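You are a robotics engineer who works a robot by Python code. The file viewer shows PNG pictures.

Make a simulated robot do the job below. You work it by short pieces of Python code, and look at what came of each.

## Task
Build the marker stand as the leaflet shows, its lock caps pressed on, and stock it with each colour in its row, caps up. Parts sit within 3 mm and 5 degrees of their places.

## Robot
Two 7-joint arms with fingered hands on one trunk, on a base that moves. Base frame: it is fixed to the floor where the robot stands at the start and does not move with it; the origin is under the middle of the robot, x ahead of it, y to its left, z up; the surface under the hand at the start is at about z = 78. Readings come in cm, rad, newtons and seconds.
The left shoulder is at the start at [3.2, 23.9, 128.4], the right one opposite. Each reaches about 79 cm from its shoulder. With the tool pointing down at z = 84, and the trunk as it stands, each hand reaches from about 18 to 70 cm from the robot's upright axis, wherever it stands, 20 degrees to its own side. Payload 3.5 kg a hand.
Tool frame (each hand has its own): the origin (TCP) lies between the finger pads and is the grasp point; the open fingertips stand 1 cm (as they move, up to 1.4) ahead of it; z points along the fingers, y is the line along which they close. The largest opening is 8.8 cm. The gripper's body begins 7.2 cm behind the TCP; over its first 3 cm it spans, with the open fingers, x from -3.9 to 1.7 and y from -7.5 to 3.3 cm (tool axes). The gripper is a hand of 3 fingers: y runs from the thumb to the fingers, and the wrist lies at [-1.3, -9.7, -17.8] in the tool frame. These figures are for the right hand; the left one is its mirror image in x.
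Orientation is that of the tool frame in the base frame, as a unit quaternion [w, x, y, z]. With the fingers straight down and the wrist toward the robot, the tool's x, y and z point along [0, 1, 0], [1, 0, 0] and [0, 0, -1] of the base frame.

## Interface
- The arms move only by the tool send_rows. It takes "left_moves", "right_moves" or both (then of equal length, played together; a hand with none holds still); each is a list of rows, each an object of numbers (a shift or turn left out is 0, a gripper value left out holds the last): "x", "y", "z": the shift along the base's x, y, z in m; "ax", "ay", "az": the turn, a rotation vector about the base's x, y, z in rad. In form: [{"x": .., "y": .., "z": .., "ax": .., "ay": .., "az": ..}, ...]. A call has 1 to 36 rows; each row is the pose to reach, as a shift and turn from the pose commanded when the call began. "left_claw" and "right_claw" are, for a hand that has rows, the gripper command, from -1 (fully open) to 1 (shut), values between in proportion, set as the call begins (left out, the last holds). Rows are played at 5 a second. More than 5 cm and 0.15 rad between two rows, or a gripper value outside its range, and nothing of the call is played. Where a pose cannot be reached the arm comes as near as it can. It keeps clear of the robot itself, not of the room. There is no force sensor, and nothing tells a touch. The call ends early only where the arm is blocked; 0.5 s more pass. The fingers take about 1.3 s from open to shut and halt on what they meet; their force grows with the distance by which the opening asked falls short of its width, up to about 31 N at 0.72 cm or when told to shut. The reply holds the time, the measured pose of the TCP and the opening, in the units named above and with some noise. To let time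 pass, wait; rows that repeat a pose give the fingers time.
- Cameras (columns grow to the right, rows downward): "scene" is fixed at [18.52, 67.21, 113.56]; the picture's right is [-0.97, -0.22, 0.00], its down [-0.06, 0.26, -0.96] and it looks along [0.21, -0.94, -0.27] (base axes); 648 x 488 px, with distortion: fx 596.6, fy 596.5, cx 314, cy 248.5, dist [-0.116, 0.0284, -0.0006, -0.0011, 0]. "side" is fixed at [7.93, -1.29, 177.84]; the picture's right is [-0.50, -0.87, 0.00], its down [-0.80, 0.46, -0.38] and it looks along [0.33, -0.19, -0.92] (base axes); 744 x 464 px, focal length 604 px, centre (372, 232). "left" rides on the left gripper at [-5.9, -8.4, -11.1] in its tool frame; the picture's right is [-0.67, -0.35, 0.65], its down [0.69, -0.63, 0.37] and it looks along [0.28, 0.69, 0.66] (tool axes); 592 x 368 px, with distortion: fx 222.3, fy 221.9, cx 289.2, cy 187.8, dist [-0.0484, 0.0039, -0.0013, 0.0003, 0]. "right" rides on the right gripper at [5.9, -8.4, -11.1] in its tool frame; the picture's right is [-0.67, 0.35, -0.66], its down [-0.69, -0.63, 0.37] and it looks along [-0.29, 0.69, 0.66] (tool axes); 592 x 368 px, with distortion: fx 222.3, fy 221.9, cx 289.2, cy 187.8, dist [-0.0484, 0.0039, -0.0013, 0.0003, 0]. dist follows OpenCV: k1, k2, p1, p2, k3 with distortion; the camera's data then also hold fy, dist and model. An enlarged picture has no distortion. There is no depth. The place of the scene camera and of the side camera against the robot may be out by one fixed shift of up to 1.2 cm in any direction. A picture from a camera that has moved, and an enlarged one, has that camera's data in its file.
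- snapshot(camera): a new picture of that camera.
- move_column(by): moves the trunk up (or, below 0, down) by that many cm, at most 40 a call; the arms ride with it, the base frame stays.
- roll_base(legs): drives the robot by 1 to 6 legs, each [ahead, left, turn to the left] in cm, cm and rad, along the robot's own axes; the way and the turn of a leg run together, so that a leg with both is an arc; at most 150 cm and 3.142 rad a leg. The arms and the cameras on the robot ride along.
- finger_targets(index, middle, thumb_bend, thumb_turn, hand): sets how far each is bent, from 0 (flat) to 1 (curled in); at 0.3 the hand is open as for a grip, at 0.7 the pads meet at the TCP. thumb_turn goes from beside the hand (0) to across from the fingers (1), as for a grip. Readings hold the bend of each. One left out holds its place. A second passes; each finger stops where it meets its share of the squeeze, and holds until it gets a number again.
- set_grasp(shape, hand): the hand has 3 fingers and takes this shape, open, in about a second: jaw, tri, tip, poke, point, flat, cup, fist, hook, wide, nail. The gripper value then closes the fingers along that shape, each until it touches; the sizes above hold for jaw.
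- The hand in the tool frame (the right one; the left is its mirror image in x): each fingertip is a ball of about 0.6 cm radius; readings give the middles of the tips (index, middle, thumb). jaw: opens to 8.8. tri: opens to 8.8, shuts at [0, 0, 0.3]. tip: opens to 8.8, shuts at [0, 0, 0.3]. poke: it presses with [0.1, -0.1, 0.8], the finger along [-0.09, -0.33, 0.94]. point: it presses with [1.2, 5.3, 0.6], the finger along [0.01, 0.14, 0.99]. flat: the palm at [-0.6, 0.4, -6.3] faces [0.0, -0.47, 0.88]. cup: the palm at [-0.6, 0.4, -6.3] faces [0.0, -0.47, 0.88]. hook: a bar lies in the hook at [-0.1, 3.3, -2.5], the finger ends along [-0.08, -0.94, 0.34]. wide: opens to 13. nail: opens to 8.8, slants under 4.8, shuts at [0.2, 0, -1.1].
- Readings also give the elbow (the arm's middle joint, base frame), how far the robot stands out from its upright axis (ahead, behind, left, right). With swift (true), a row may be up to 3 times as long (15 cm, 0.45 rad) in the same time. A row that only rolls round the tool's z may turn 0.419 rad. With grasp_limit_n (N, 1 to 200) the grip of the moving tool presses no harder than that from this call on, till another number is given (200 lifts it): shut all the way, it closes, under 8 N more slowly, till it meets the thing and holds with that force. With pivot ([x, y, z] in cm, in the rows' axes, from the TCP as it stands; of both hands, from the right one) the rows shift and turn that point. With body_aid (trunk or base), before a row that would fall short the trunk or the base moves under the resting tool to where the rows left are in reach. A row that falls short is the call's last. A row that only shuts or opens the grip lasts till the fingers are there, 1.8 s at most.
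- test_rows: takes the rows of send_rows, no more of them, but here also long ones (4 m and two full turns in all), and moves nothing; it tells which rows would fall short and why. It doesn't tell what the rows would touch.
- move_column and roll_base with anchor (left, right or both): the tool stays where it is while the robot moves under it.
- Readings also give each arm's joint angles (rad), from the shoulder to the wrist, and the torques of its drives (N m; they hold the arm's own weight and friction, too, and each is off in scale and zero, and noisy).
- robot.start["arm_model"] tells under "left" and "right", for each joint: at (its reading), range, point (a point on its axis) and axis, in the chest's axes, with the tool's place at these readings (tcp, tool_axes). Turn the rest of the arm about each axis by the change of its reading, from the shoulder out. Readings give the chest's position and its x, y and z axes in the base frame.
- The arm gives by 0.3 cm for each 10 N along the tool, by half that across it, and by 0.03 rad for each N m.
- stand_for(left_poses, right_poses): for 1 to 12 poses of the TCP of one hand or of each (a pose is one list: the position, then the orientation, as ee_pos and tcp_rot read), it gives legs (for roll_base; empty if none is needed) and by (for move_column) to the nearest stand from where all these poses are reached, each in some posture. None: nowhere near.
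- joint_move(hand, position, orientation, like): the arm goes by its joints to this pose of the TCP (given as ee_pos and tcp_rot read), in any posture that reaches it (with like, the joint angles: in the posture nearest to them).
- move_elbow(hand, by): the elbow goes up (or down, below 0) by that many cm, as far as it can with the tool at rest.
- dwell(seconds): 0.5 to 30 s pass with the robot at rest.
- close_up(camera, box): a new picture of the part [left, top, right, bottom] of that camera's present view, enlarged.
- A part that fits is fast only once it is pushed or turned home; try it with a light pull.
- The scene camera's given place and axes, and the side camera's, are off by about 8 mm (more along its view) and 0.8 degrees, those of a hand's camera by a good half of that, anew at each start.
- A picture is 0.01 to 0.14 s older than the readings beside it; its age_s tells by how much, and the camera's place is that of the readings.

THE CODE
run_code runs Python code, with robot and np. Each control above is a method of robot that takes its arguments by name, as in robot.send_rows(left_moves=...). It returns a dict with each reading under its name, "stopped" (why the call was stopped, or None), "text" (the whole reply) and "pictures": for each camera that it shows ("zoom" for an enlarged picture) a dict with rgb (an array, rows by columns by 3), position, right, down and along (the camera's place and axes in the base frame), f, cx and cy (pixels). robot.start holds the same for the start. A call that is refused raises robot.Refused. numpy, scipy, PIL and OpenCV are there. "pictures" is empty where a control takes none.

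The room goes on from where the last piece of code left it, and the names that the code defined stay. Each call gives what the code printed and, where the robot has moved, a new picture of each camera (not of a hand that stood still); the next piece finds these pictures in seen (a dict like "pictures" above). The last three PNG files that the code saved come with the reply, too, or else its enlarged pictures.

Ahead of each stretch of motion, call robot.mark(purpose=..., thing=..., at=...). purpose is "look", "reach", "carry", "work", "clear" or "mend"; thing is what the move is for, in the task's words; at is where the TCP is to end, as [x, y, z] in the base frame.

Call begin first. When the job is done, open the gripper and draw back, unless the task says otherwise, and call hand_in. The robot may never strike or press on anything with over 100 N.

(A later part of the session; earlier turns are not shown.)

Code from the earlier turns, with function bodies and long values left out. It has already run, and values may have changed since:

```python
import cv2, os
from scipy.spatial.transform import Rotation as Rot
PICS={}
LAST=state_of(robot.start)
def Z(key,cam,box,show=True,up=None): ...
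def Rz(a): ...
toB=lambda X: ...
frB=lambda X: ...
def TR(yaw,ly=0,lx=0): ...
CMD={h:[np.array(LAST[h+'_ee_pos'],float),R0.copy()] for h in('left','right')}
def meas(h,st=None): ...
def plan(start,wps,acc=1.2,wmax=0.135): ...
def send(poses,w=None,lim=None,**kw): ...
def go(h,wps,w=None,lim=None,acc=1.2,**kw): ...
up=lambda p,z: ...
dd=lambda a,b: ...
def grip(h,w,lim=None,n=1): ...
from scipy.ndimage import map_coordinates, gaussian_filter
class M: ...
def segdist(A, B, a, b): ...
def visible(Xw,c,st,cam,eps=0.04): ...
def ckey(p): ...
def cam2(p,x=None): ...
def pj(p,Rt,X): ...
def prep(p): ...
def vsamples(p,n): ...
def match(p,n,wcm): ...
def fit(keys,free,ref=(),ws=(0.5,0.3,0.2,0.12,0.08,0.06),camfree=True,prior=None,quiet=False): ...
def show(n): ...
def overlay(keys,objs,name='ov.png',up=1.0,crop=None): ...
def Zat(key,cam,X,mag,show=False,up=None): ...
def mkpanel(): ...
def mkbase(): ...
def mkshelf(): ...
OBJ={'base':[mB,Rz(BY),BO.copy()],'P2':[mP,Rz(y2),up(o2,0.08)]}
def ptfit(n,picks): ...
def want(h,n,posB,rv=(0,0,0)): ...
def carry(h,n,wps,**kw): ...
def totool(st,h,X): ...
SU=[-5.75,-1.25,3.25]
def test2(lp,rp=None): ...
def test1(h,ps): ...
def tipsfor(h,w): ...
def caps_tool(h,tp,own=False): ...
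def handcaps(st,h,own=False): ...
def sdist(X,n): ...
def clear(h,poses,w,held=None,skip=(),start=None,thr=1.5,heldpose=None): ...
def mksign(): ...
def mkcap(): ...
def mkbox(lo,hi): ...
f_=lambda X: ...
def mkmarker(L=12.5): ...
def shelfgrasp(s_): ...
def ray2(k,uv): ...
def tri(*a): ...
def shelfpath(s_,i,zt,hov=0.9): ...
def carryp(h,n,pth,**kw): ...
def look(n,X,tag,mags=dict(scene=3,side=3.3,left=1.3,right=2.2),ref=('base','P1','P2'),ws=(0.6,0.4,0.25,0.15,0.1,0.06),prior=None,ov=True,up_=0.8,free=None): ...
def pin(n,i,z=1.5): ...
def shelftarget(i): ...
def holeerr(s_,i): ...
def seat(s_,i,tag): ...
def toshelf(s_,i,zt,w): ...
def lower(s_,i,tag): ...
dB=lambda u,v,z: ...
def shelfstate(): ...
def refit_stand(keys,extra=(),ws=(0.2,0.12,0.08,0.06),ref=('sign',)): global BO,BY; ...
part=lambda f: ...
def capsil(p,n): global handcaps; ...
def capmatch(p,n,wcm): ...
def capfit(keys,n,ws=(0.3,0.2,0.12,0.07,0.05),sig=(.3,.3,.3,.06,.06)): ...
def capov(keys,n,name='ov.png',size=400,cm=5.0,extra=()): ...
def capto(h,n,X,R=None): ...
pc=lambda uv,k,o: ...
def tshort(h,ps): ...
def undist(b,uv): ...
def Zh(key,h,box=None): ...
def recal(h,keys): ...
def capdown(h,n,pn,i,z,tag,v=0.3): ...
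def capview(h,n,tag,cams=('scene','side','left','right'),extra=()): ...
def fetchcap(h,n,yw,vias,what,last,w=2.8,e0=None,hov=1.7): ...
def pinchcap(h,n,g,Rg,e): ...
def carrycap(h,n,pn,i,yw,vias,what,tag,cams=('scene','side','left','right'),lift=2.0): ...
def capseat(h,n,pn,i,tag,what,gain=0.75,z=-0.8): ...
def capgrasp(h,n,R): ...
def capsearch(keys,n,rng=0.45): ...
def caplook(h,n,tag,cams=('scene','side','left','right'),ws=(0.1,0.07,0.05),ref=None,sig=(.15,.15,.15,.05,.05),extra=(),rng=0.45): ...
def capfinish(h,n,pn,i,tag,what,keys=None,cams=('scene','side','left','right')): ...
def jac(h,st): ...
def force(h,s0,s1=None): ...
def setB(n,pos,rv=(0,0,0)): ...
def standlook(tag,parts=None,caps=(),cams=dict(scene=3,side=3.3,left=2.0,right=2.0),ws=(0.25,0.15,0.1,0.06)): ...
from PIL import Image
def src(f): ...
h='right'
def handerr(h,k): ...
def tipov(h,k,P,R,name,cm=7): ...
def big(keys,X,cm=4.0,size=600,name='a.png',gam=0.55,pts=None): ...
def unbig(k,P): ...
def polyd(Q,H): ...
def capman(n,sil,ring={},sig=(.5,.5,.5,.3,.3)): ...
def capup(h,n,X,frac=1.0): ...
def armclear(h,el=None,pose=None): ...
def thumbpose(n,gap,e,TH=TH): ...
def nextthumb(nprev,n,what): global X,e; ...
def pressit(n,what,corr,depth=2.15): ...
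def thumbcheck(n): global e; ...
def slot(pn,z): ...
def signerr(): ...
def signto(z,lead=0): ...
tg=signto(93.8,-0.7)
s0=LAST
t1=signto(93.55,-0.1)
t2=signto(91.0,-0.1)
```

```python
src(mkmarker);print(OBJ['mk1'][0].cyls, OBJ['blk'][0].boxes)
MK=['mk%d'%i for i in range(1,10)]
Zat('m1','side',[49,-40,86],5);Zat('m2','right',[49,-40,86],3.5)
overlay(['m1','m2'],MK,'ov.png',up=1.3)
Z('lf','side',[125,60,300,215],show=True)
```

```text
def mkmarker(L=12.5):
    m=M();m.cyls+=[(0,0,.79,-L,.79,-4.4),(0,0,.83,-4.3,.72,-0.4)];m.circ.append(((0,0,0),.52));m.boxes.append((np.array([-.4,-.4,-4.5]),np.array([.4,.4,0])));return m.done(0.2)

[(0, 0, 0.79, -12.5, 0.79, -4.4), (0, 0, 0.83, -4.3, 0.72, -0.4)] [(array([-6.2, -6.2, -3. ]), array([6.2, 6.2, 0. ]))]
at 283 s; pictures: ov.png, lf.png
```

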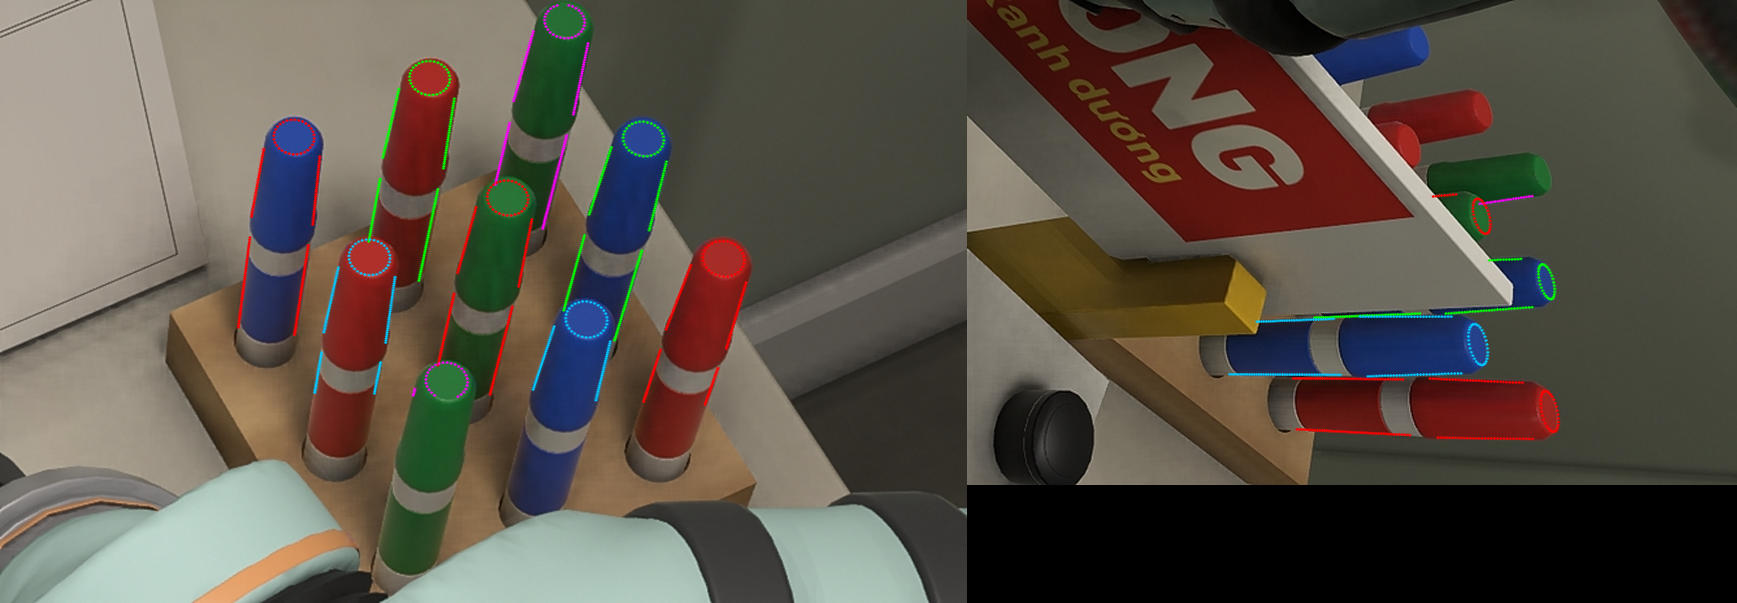

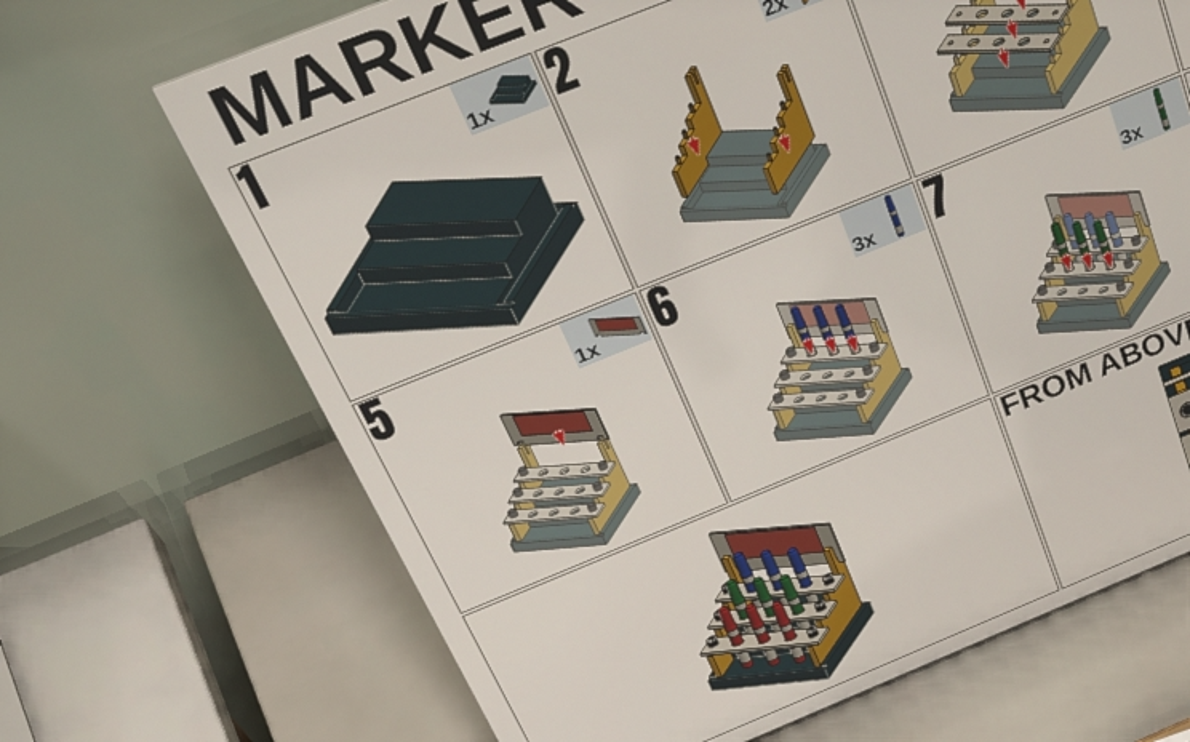

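```python
def clr(h,P,R,w,names):
    C=caps_tool(h,tipsfor(h,w));Xs=np.concatenate([a+(b-a)*np.linspace(0,1,7)[:,None] for a,b,r in C]);rs=np.repeat([r for a,b,r in C],7);best=(99,)
    for n in names:
        d=sdist(Xs@R.T+P,n)-rs;j=d.argmin()
        if d[j]<best[0]: best=(round(float(d[j]),2),n,int(j//7))
    return best
DEP=1.5;WO=2.6
def mkgrasp(n,R,top=None): return up(OBJ[n][2] if top is None else top,-DEP)-R@np.array([-0.04,0.06,0.3])
ORDER=['mk8','mk6','mk1','mk7','mk5','mk3','mk9','mk4','mk2']
rest=list(MK);yaws=list(range(0,141,10));print('      ',yaws)
for n in ORDER:
    rest.remove(n);print(n,[clr(h,mkgrasp(n,TR(y)),TR(y),WO,rest+['sign','leaf','P2'])[0] for y in yaws])
keep=dict(OBJ);placed=[];STEP=[80.35,82.35,84.37]
for i in (2,1,0):
    for v in(-4.5,0,4.5):
        top=frB([SU[i],v,STEP[i]+12.5]);print(i,v,[clr(h,mkgrasp(None,TR(y),top),TR(y),WO,placed+['sign','P1','P2'])[0] for y in yaws])
        nm='tmp%d'%len(placed);OBJ[nm]=[OBJ['mk1'][0],np.eye(3),top];placed.append(nm)
for nm in placed: OBJ.pop(nm)
Image.fromarray(seen['side']['rgb']).save('a.png')
```

```text
[0, 10, 20, 30, 40, 50, 60, 70, 80, 90, 100, 110, 120, 130, 140]
mk8 [-0.1, -0.36, -0.4, -0.15, 0.25, 0.4, 0.16, 0.06, -0.0, -0.11, -0.35, -0.38, -0.11, 0.28, 0.79]
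mk6 [-0.09, -0.35, -0.38, -0.15, 0.24, 0.39, 0.15, 0.04, 0.1, -0.12, -0.37, -0.4, -0.13, 0.27, 0.4]
mk1 [-0.02, 0.05, 0.38, 0.79, 1.22, 1.01, 0.6, 0.2, -0.0, -0.04, 0.03, 0.37, 0.78, 0.76, 0.41]
mk7 [-0.1, -0.36, -0.39, -0.14, 0.26, 0.76, 1.25, 1.58, 1.93, 2.28, 1.96, 1.59, 1.32, 1.19, 1.03]
mk5 [-0.08, -0.32, -0.35, -0.13, 0.26, 0.39, 0.15, 0.05, 0.11, -0.12, -0.36, -0.39, -0.11, 0.28, 0.79]
mk3 [2.32, 1.96, 1.53, 1.12, 0.72, 0.38, 0.14, 0.04, 0.11, -0.14, -0.37, -0.4, -0.11, 0.29, 0.79]
mk9 [4.95, 4.86, 4.43, 4.14, 4.02, 4.1, 4.29, 4.05, 4.0, 4.14, 4.44, 4.84, 5.29, 5.8, 6.34]
mk4 [1.32, 2.19, 2.73, 3.24, 3.58, 3.94, 3.94, 3.44, 2.93, 2.44, 1.99, 1.61, 1.33, 1.2, 1.24]
mk2 [5.55, 6.64, 8.15, 8.17, 8.19, 8.3, 8.42, 8.6, 8.83, 9.07, 9.32, 9.6, 9.88, 9.7, 9.39]
2 -4.5 [-0.91, -0.85, -0.91, -0.91, -0.82, -0.58, -0.19, 0.38, 1.02, 1.72, 1.24, 0.79, 0.42, 0.05, -0.28]
2 0 [-0.92, -0.86, -0.92, -0.9, -0.82, -0.57, -0.18, 0.39, 0.34, 0.37, 0.57, 0.8, 0.43, 0.06, -0.27]
2 4.5 [-0.91, -0.88, -0.91, -0.89, -0.81, -0.56, -0.17, 0.4, 0.34, 0.37, 0.57, 0.81, 0.44, 0.07, -0.26]
1 -4.5 [-0.57, -0.73, -0.55, 0.05, 0.71, 0.75, 0.77, 1.07, 1.59, 2.23, 2.89, 2.39, 1.88, 1.35, 0.82]
1 0 [-0.57, -0.73, -0.55, 0.05, 0.71, 0.75, 0.73, 0.46, 0.34, 0.37, 0.57, 0.9, 1.32, 1.35, 0.82]
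1 4.5 [-0.57, -0.73, -0.55, 0.05, 0.71, 1.12, 0.73, 0.46, 0.34, 0.37, 0.57, 0.9, 1.32, 1.35, 0.82]
0 -4.5 [-0.57, -0.73, -0.55, 0.05, 0.71, 0.76, 0.78, 1.08, 1.6, 2.23, 2.89, 2.39, 1.88, 1.35, 0.82]
0 0 [-0.57, -0.73, -0.55, 0.05, 0.71, 0.76, 0.73, 0.46, 0.34, 0.37, 0.57, 0.9, 1.32, 1.35, 0.82]
0 4.5 [-0.57, -0.73, -0.55, 0.05, 0.71, 1.12, 0.73, 0.46, 0.34, 0.37, 0.57, 0.9, 1.32, 1.35, 0.82]
at 283 s; pictures: a.png
```

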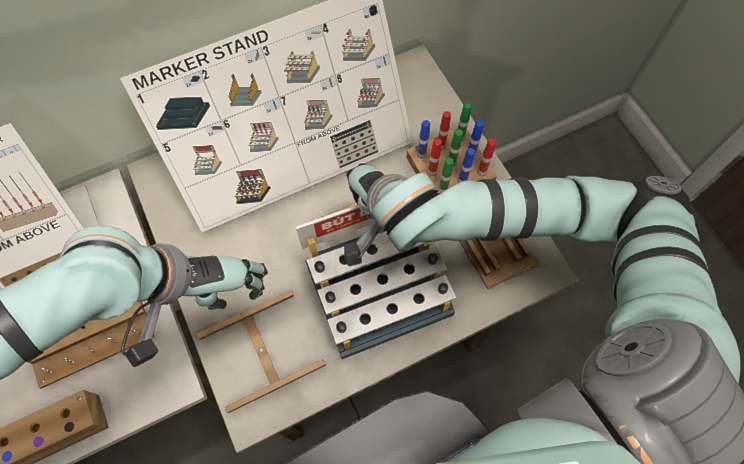

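```python
DEP=1.4
c=CMD[h][0].copy();Rc=CMD[h][1];s0=LAST
go(h,[(up(c,-0.3),None,0.15)]);print('force',force(h,s0))
OBJ['sign'][2][2]=90.98
n='mk8';Rg=TR(47);g=mkgrasp(n,Rg);e0=np.array([-0.1,0.22,0.1])
rel=[(up(c,-0.1),Rc),(up(c,0.0),Rc)]
pth=plan(rel[-1],[(up(c,4.0),None,1.6,2.0),(np.array([44,-33,101]),TR(35),3.5,4.0),(up(g-e0,6.5),Rg,3.0,2.0),(up(g-e0,2.4),Rg,1.6)])
clear(h,pth+[(g,Rg)],WO,start=rel[-1],skip=[n]);assert tshort(h,rel+pth+[(g,Rg)])
robot.mark(purpose='clear',thing='sign',at=[float(x) for x in up(c,4)]);send({h:rel},{h:WO})
robot.mark(purpose='reach',thing='first blue marker',at=[float(x) for x in g]);send({h:pth});armclear(h)
Zh('Hf',h);fit(['Hf'],[],MK+['base','P2','s1','sign'],ws=(0.4,0.2,0.12,0.08,0.06));e=handerr(h,'Hf');overlay(['Hf'],MK+['base','P2','s1','sign'],up=1.5)
```

```text
right t 283.7 pos [ 42.04 -18.42  97.78] err [-0.103  0.211  0.563] rot err [ 0.083 -0.044  0.021] w 0.02 tips [[0.36, 0.52, 0.32], [-0.81, 0.4, 0.42], [-0.11, -0.62, 0.37]] elbow [18.31, -44.0, 111.7] chest [-2.0, 0.01, 127.91]
force [-1.692 -1.337  8.305]
rows 16 clearances {('hand', 'sign'): (0.9, 1, 'seg10'), ('hand', 'mk5'): (0.64, 15, 'seg7'), ('hand', 'mk7'): (0.54, 15, 'seg2'), ('hand', 'mk9'): (1.18, 15, 'seg12'), ('hand', 'mk4'): (1.14, 15, 'seg7')}
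every row is in reac
right t 284.5 pos [ 42.03 -18.47  97.86] err [-0.113  0.161  0.343] rot err [0.009 0.201 0.016] w 0.29 tips [[0.54, 0.89, 0.19], [-0.84, 0.79, 0.42], [-0.01, -0.9, 0.35]] elbow [18.33, -44.08, 111.38] chest [-1.82, 0.03, 127.84]
right t 288.6 pos [ 45.07 -39.72  92.81] err [0.016 0.294 0.448] rot err [ 0.213 -0.084  0.036] w 2.74 tips [[0.53, 1.83, 0.26], [-0.94, 1.94, 0.24], [-0.02, -1.99, 0.2]] elbow [11.56, -51.27, 117.63] chest [-1.81, -0.16, 127.86]
wrist [ 39.384 -47.77  110.572] {}
inliers []
 cam right [ 0.025 -0.002 -0.185] [ 0.017 -0.058  0.22 ]
hand error [0.077 0.361 0.325] reading error [0.016 0.294 0.448]
at 289 s; pictures: scene, right, side, ov.png
```

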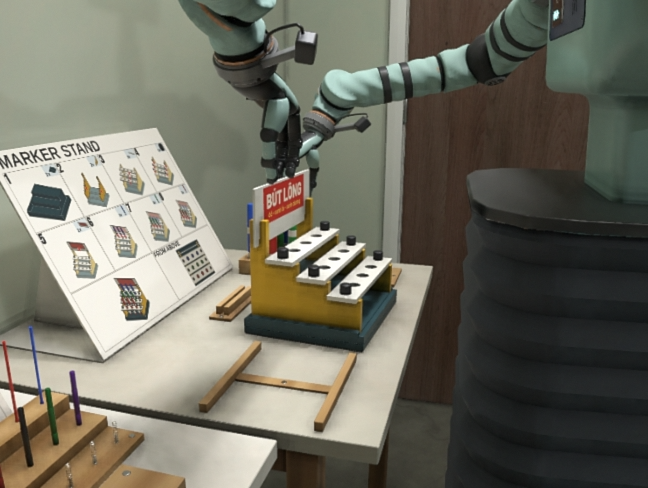

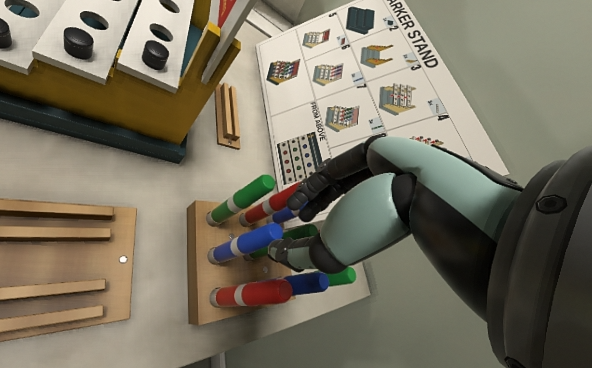

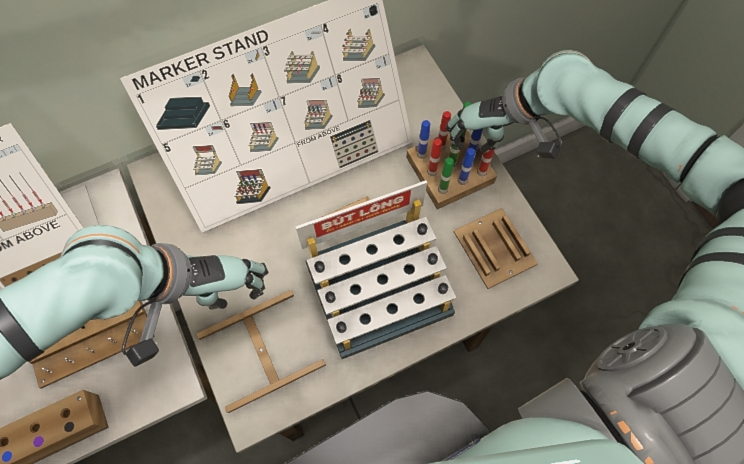

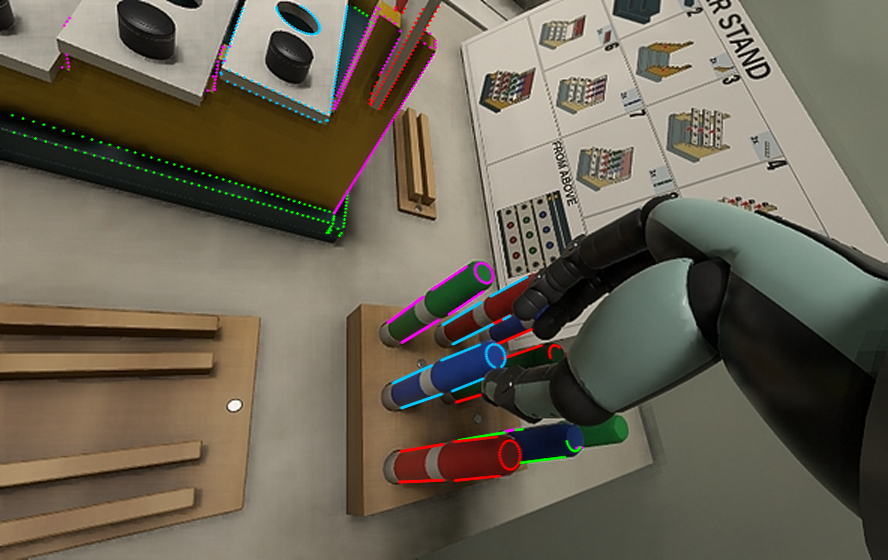

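```python
Zat('n6a','scene',frB([6.75,0,93]),3.5);Zat('n6b','side',frB([6.75,0,93]),3.3);fit(['n6a','n6b'],['sign'],['base','P1','P2'],ws=(0.3,0.15,0.1,0.06),camfree=False)
def release(h,w):
    grip(h,w)
    for i in range(3):
        if LAST[h+'_grip_width']>w-0.5: break
        grip(h,None,n=2)
def pinchmk(n,g,Rg,e):
    go(h,[(g-e,Rg,0.8)])
    grip(h,0.9,lim=6,n=2)
    if LAST[h+'_grip_width']>1.6: grip(h,None,n=3)
    assert 0.7<LAST[h+'_grip_width']<1.7
pinchmk(n,g,Rg,e)
Zat('tr','right',meas('right')[0],2.5,show=True)
def hole(i,v): m,R,t=OBJ[['s3','s2','s1'][i]];return t+R@np.array([0,v,0.6])
ML=12.5
def mkto(n,X,R=None,upright=1.0):
    "tool pose that puts the held marker's lower end at X; R: tool orientation (else straighten)"
    m,Rm,t=OBJ[n];b=t-ML*Rm[:,2]
    if R is None: R=Rot.from_rotvec(np.cross(Rm[:,2],[0,0,1.])*upright).as_matrix()@CMD[h][1]
    return np.asarray(X)-R@CMD[h][1].T@(b-CMD[h][0]),R
c=CMD[h][0].copy();Rp=TR(90);H=hole(2,-4.5);tg=mkto(n,up(H,2.0)+dB(-0.4,0,0),Rp);print(tg[0])
pth=plan(CMD[h],[(up(c,3.8),None,0.9,0.5),(up(c,13.8)+[-1.5,0,0],TR(52),3.0,3.0),(frB([1.5,-13,tg[0][2]+1.2]),TR(80),3.0,3.0),(up(tg[0],0.6),Rp,2.0,1.0),(tg[0],Rp,0.8)],acc=0.8)
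clear(h,pth,1.4,held=n,skip=['table','blk'],thr=2.5);tshort(h,pth)
```

```text
inliers [('n6a', 'sign', 459, 0.99), ('n6b', 'sign', 549, 0.98)]
sign in stand frame [ 6.756 -0.021 91.   ] rotvec deg [-0.106  0.01  -0.171]
right t 289.8 pos [ 44.75 -40.03  90.18] err [-0.126  0.125  0.442] rot err [0.255 0.023 0.036] w 2.74 tips [[0.53, 1.83, 0.26], [-0.94, 1.94, 0.24], [-0.02, -1.99, 0.2]] elbow [11.19, -50.23, 116.0] chest [-1.81, -0.16, 127.86]
right t 291.4 pos [ 44.75 -40.02  90.21] err [-0.126  0.135  0.472] rot err [0.255 0.023 0.036] w 1.1 tips [[0.53, 1.13, 0.28], [-0.99, 0.88, 0.31], [0.08, -1.13, 0.19]] elbow [11.19, -50.23, 116.0] chest [-1.81, -0.16, 127.86]
[ 37.737 -22.284 102.576]
rows 19 clearances {('hand', 'mk4'): (1.89, 0, 'seg7'), ('hand', 'mk5'): (0.38, 0, 'seg7'), ('held', 'mk5'): (2.32, 0), ('hand', 'mk7'): (1.0, 0, 'seg2'), ('held', 'mk7'): (2.34, 0), ('hand', 'mk9'): (0.96, 0, 'seg12'), ('held', 'mk9'): (2.33, 0), ('held', 'cap6'): (1.53, 16), ('held', 'P2'): (1.95, 15), ('held', 's1'): (2.0, 18)}
every row is in reac
at 291 s; pictures: scene, right, side, tr.png
```

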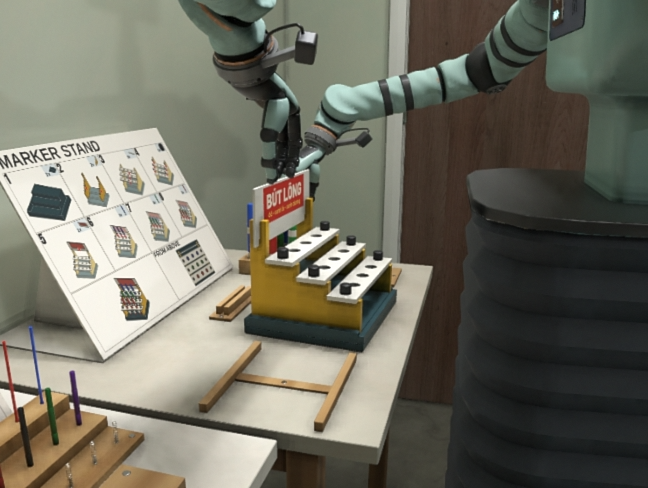

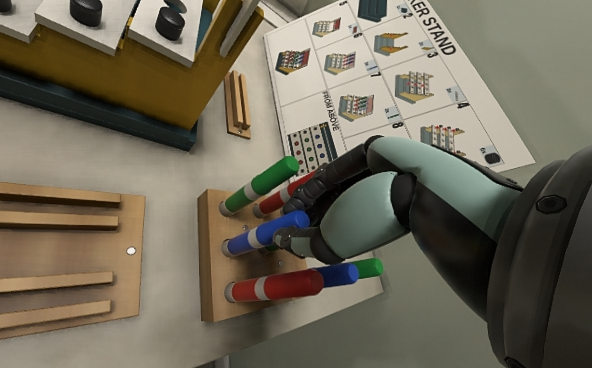

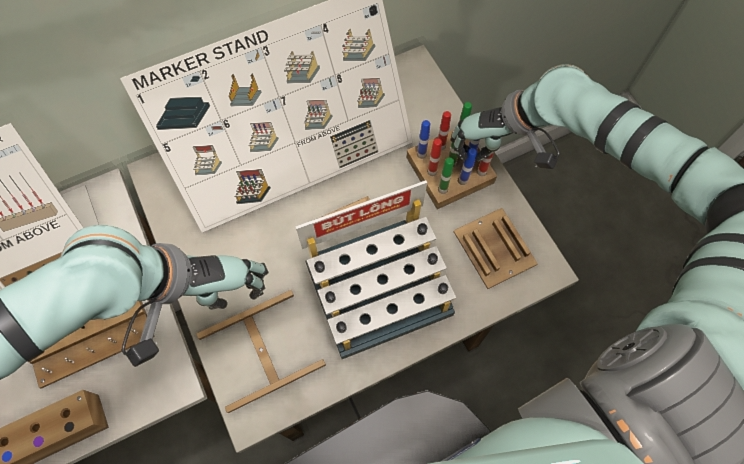

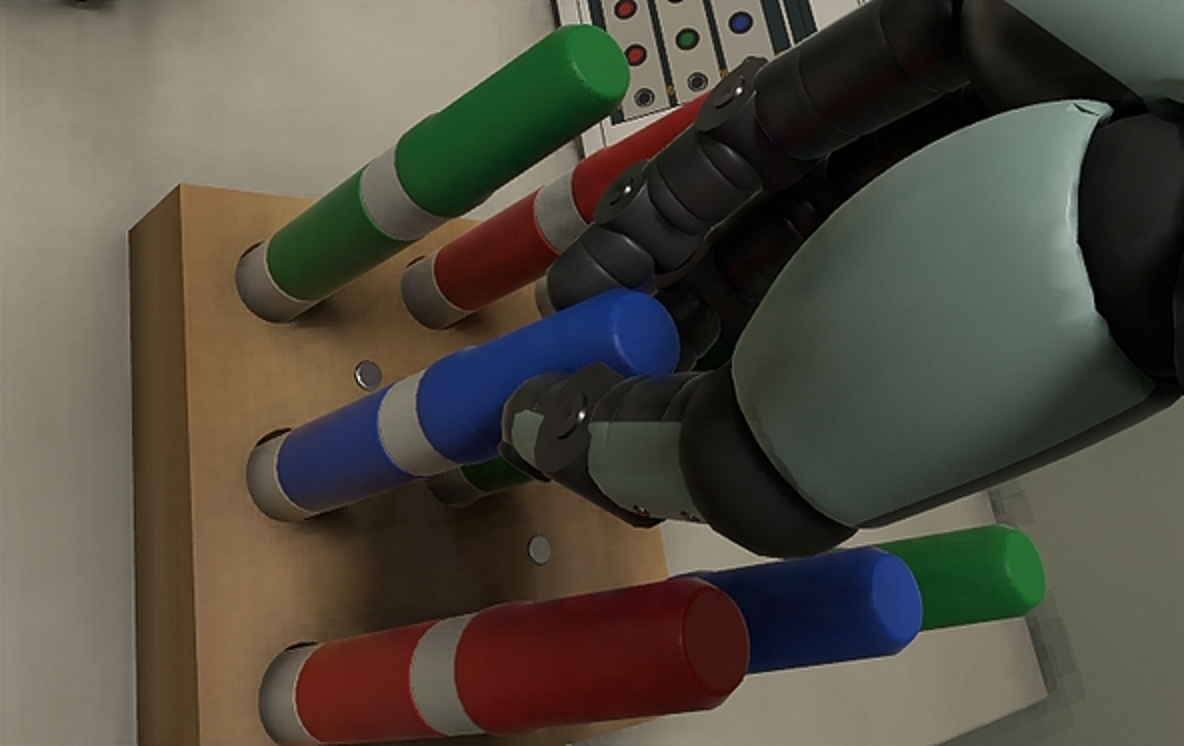

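```python
pth=plan(CMD[h],[(up(c,3.8),None,0.9,0.5),(up(c,14.2)+[-1.5,0,0],TR(52),3.0,3.0),(frB([1.0,-13,tg[0][2]+1.8]),TR(80),3.0,3.0),(up(tg[0],1.2),Rp,2.0,1.0),(tg[0],Rp,0.8)],acc=0.8)
robot.mark(purpose='carry',thing='first blue marker',at=[float(x) for x in mkto(n,up(H,-5.1),Rp)[0]])
carryp(h,n,pth)
Xm=up(H,6)
Zat('k1scene','scene',Xm,4);Zat('k1side','side',Xm,4);Zat('k1right','right',Xm,1.6);Zat('k1left','left',Xm,2.5)
ks=['k1scene','k1side','k1right','k1left']
fit(ks[2:],[],['s1','s2','s3','sign','P1','P2'],ws=(0.35,0.2,0.12,0.08,0.06))
overlay(ks[:2],[n,'s1'],'ov1.png',up=1.2);overlay(ks[2:],[n,'s1'],'ov2.png',up=1.4)
```

```text
right t 295.9 pos [ 37.67 -22.04 103.07] err [-0.067  0.244  0.494] rot err [-0.115  0.229  0.   ] w 0.98 tips [[0.38, 1.1, 0.33], [-0.91, 0.92, 0.32], [-0.03, -1.19, 0.37]] elbow [16.3, -50.08, 119.66] chest [-1.8, -0.12, 127.86]
inliers []
 cam right [ 0.042 -0.076 -0.042] [0.059 0.127 0.12 ]
 cam left [ 0.153 -0.02  -0.068] [-0.046  0.094 -0.009]
at 296 s; pictures: scene, right, side, ov1.png, ov2.png
```

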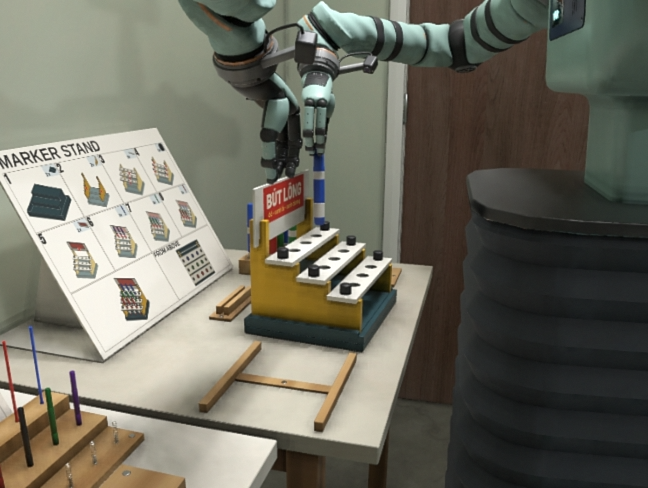

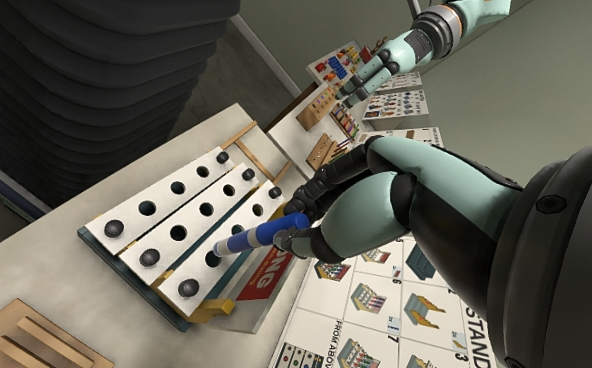

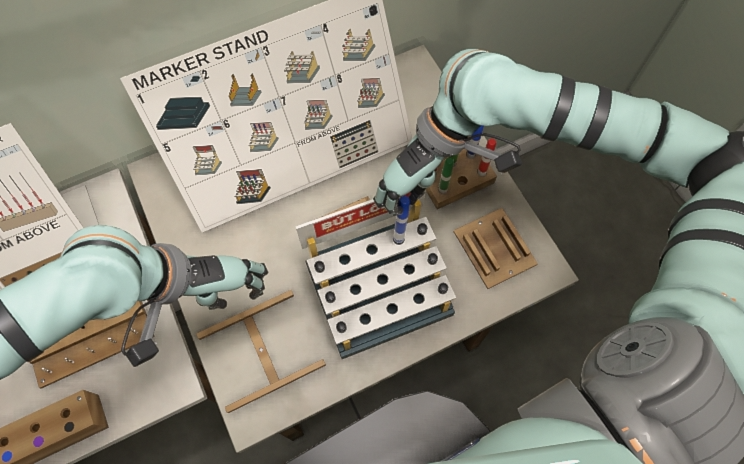

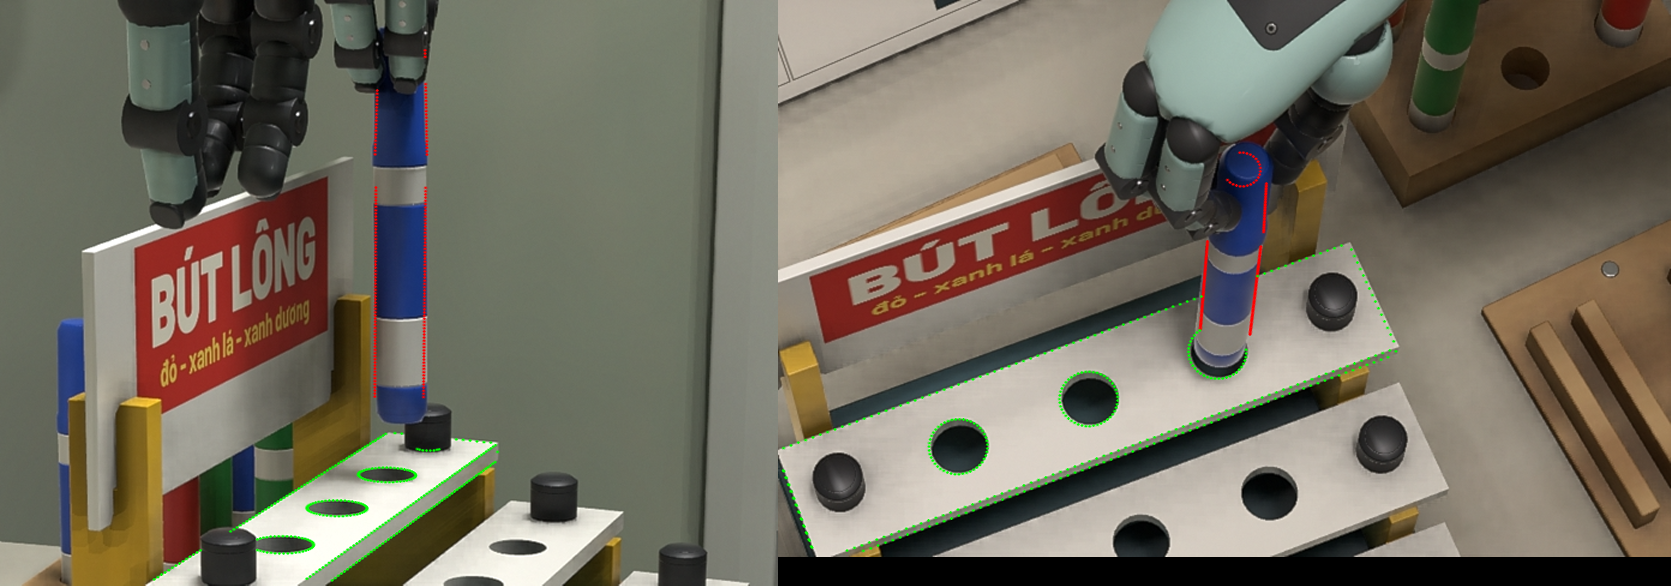

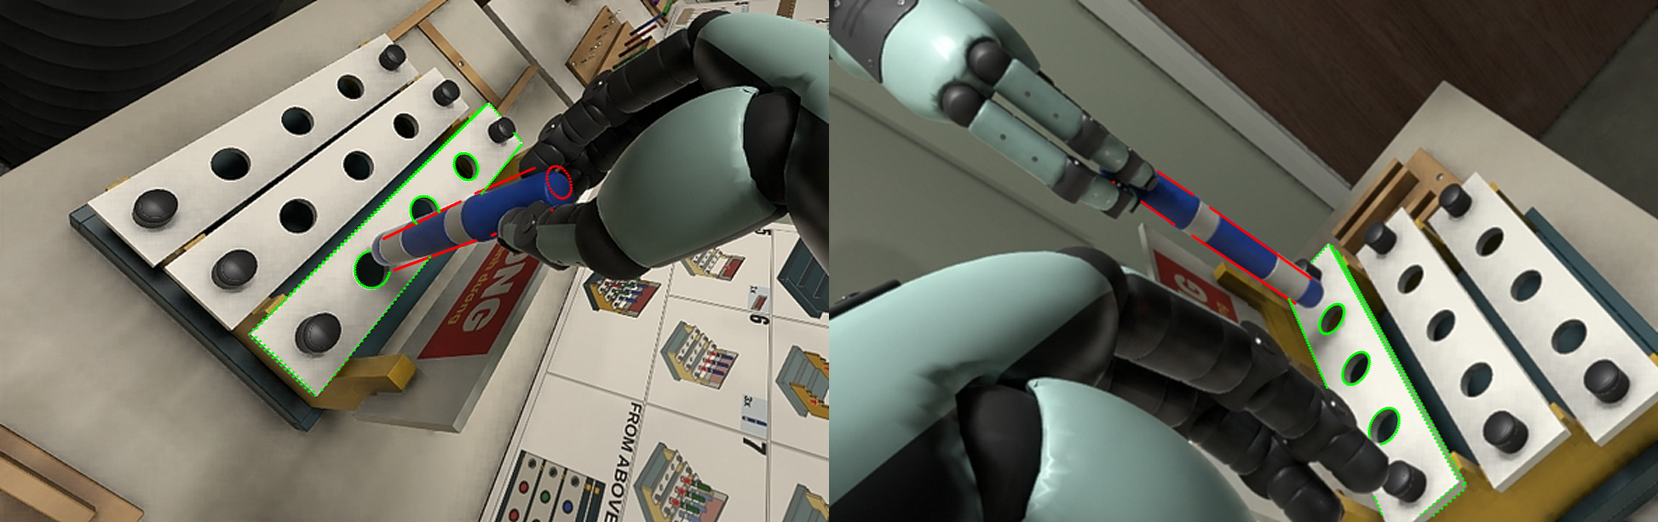

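```python
fit(ks,[n],['s1','s2','s3','sign'],ws=(0.3,0.2,0.12,0.08,0.06),prior={n:[1,1,.3,.1,.1,.001]})
Zat('k1s2','scene',up(H,5.5),6,show=True)
m,Rm,t=OBJ[n];p=PICS['k1s2'];Rt=cam2(p);dv=Rt[1]-t;dv-=Rm[:,2]*(dv@Rm[:,2]);dv/=np.linalg.norm(dv)
zz=np.arange(-13,-3,0.01);uv=pj(p,Rt,t+dv*0.79+zz[:,None]*Rm[:,2])[0]
pr=np.stack([map_coordinates(p['rgb'][...,c].astype(float),[uv[:,1]-.5,uv[:,0]-.5],order=1) for c in range(3)],1);gr=np.abs(np.gradient(gaussian_filter(pr[:,0],3)))
from scipy.signal import find_peaks
print(zz[find_peaks(gr,height=gr.max()*0.15)[0]])
```

```text
inliers [('k1scene', 'mk8', 173, 0.64), ('k1side', 'mk8', 177, 0.7), ('k1right', 'mk8', 195, 0.88), ('k1left', 'mk8', 167, 0.84)]
 cam right [ 0.112 -0.091 -0.077] [0.122 0.269 0.134]
 cam left [ 0.142 -0.02  -0.058] [-0.031  0.07  -0.004]
mk8 in stand frame [  3.044  -4.796 104.051] rotvec deg [ 2.944  0.662 51.01 ]
[-12.93 -12.6  -11.42  -9.3   -9.21  -5.62  -4.41]
at 296 s; pictures: k1s2.png
```

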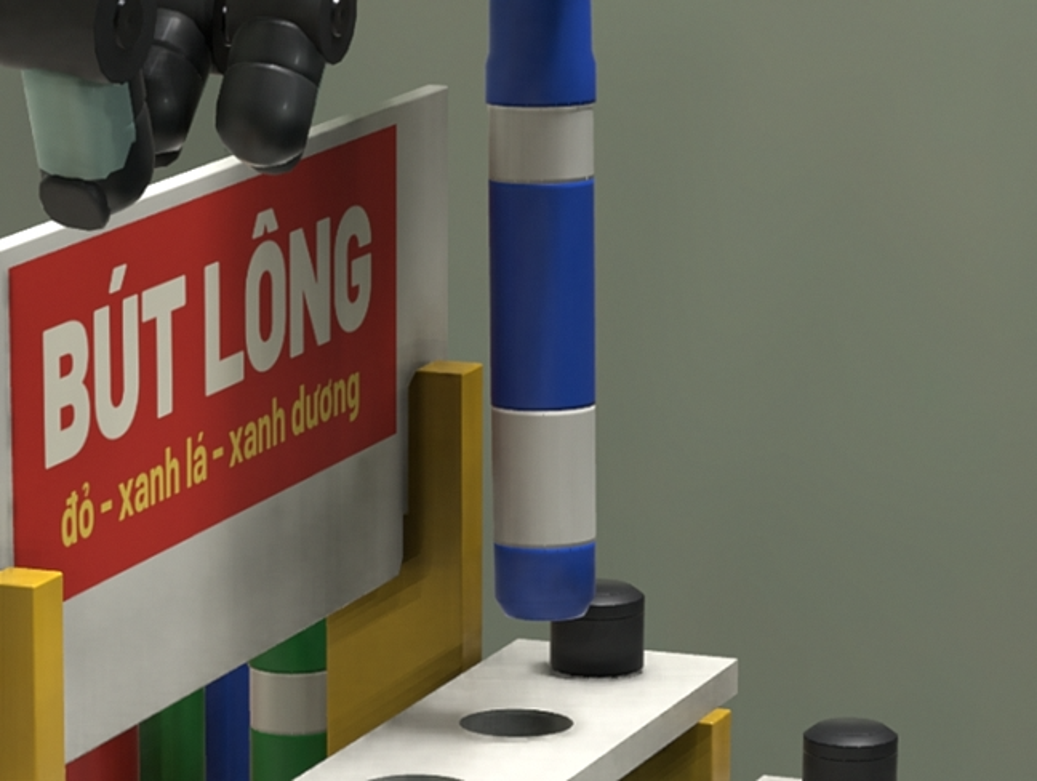

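```python
ML=12.6
mM=M();mM.cyls+=[(0,0,.805,-12.3,.81,-4.45),(0,0,.80,-3.6,.735,-0.35)]
mM.circ+=[((0,0,0),.52),((0,0,-4.41),.84),((0,0,-5.62),.815),((0,0,-9.26),.815),((0,0,-11.42),.81)]
mM.boxes.append((np.array([-.4,-.4,-12.6]),np.array([.4,.4,0])));mM.done(0.3)
for k in MK: OBJ[k][0]=mM
def mkstate(n,H):
    m,Rm,t=OBJ[n];b=t-ML*Rm[:,2];d=(b-H)@Rz(BY);print(n,'lower end vs hole',d,'tilt',np.degrees(Rm[:,2]@Rz(BY))[:2]);return d
def mklook(n,H,tag,ws=(0.7,0.5,0.3,0.2,0.12,0.08,0.06),cams=dict(scene=4,side=4,right=1.6,left=2.5)):
    m,Rm,t=OBJ[n];Xm=t-7.5*Rm[:,2];ks=[]
    for c_,mg in cams.items(): Zat(tag+c_,c_,Xm,mg);ks.append(tag+c_)
    ref=['s1','s2','s3','sign','P1','P2']
    fit([k for k in ks if PICS[k]['cam'] in('left','right')],[],ref,ws=(0.35,0.2,0.12,0.08,0.06),quiet=True)
    fit(ks,[n],[],ws=ws,prior={n:[1,1,.5,.15,.15,.001]},camfree=False)
    d=mkstate(n,H);mkov(ks,n);return d
def mkov(ks,n,name='ov.png',size=420,cm=13):
    ims=[];m,Rm,t=OBJ[n]
    for k in ks:
        p=PICS[k];c,z=pj(p,cam2(p),(t-8.5*Rm[:,2])[None]);s=size/(cm*p['f']/z[0]);A=np.array([[s,0,size/2-s*c[0,0]+.5*s-.5],[0,s,size/2-s*c[0,1]+.5*s-.5]])
        im=cv2.warpAffine(p['rgb'],A,(size,size),flags=cv2.INTER_CUBIC)
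        for u,v in (vsamples(p,n)[1][::2]-c[0])*s+size/2-.5: cv2.circle(im,(int(u*16),int(v*16)),12,(255,200,0),-1,cv2.LINE_AA,4)
        ims.append(im)
    Image.fromarray(np.concatenate(ims,1)).save(name)
d=mklook(n,H,'k1',ws=(0.3,0.2,0.12,0.08,0.06))
tg=mkto(n,up(H,0.35));tg2=(up(tg[0],-5.45),tg[1]);clear(h,[tg,tg2],2.4,held=n,skip=['s1'])
```

```text
inliers [('k1scene', 'mk8', 238, 0.92), ('k1side', 'mk8', 237, 0.8), ('k1right', 'mk8', 260, 0.93), ('k1left', 'mk8', 234, 0.95)]
mk8 in stand frame [  3.035  -4.789 104.074] rotvec deg [ 3.036  0.526 51.013]
mk8 lower end vs hole [-0.598  0.282  1.991] tilt [ 1.723 -2.43 ]
rows 2 clearances {('held', 'base'): (0.33, 1)}
at 296 s; pictures: ov.png
```

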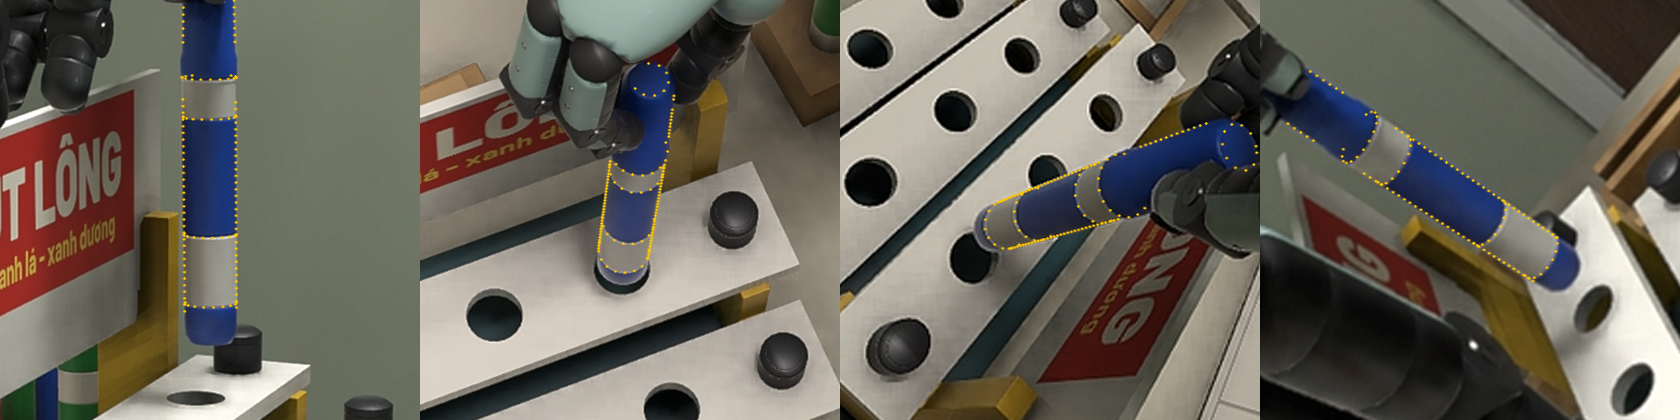

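```python
carry(h,n,[(tg[0],tg[1],0.6)]);d=mklook(n,H,'k2',ws=(0.4,0.3,0.2,0.12,0.08,0.06))
```

```text
right t 296.8 pos [ 38.   -21.83 101.45] err [-0.026  0.304  0.492] rot err [ 0.242  0.104 -0.114] w 1.12 tips [[0.48, 1.15, 0.29], [-0.91, 0.92, 0.32], [0.07, -1.23, 0.18]] elbow [16.59, -49.38, 118.91] chest [-1.79, -0.11, 127.86]
inliers [('k2scene', 'mk8', 240, 0.75), ('k2side', 'mk8', 234, 0.81), ('k2right', 'mk8', 258, 0.77), ('k2left', 'mk8', 233, 0.9)]
mk8 in stand frame [  3.222  -4.433 102.408] rotvec deg [-1.895  0.045 51.021]
mk8 lower end vs hole [ 0.132 -0.264  0.315] tilt [-0.75   1.673]
at 297 s; pictures: scene, right, side, ov.png
```

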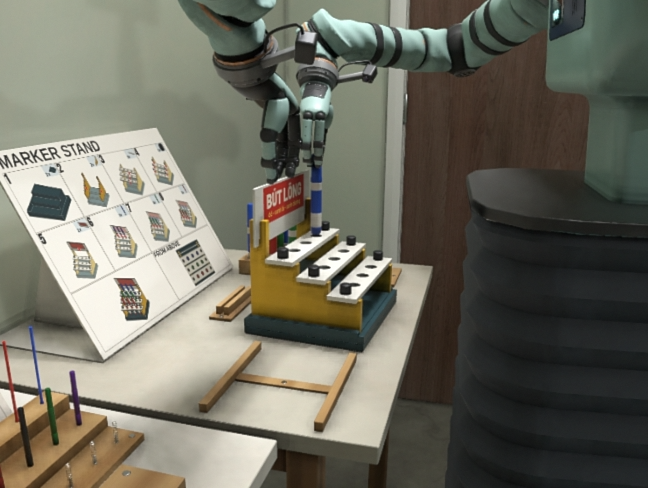

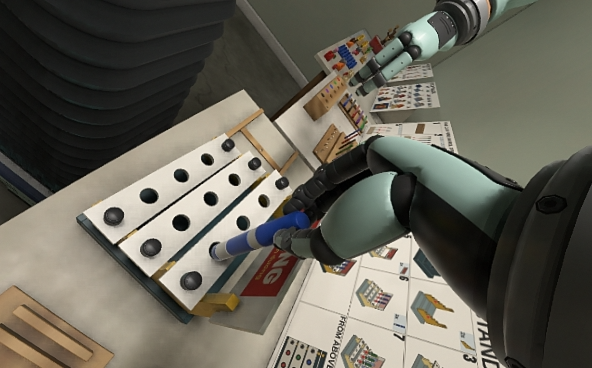

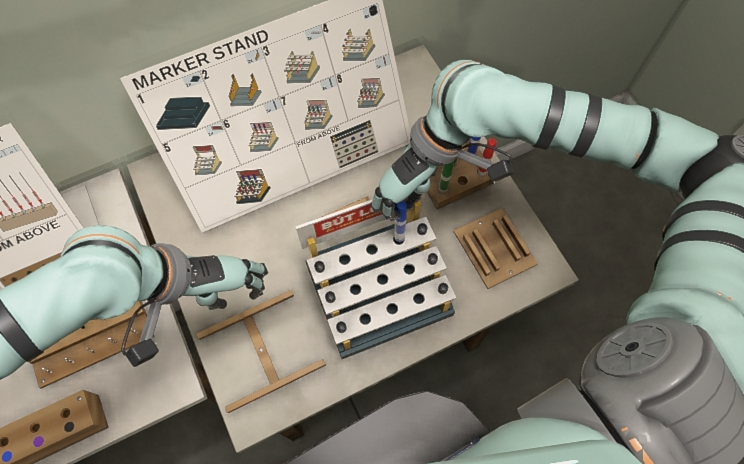

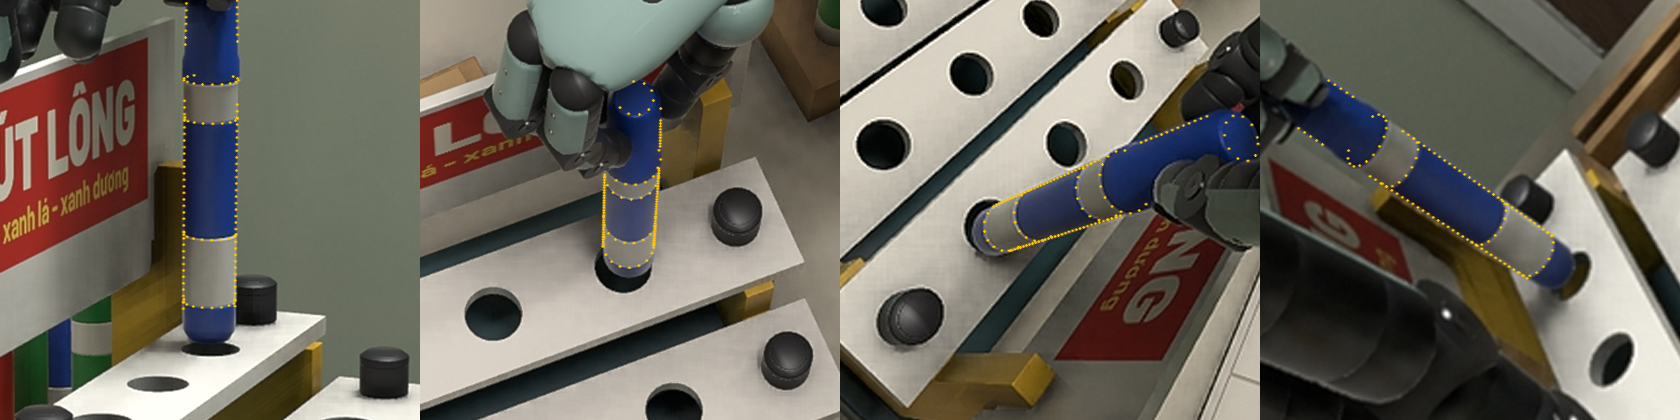

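```python
d=mklook(n,H,'k3',ws=(0.4,0.3,0.2,0.12,0.08,0.06))
d=mklook(n,H,'k4',ws=(0.4,0.3,0.2,0.12,0.08,0.06))
r=robot.snapshot(camera='scene');print(r.get('time'),r['pictures']['scene'].get('age_s'))
```

```text
inliers [('k3scene', 'mk8', 241, 0.72), ('k3side', 'mk8', 232, 0.84), ('k3right', 'mk8', 256, 0.88), ('k3left', 'mk8', 232, 0.91)]
mk8 in stand frame [  3.22   -4.433 102.408] rotvec deg [-1.92   0.037 51.02 ]
mk8 lower end vs hole [ 0.134 -0.268  0.314] tilt [-0.768  1.691]
inliers [('k4scene', 'mk8', 242, 0.72), ('k4side', 'mk8', 232, 0.85), ('k4right', 'mk8', 257, 0.86), ('k4left', 'mk8', 232, 0.91)]
mk8 in stand frame [  3.22   -4.434 102.407] rotvec deg [-1.922  0.033 51.02 ]
mk8 lower end vs hole [ 0.135 -0.269  0.314] tilt [-0.772  1.692]
None 0.03
at 297 s; pictures: ov.png
```

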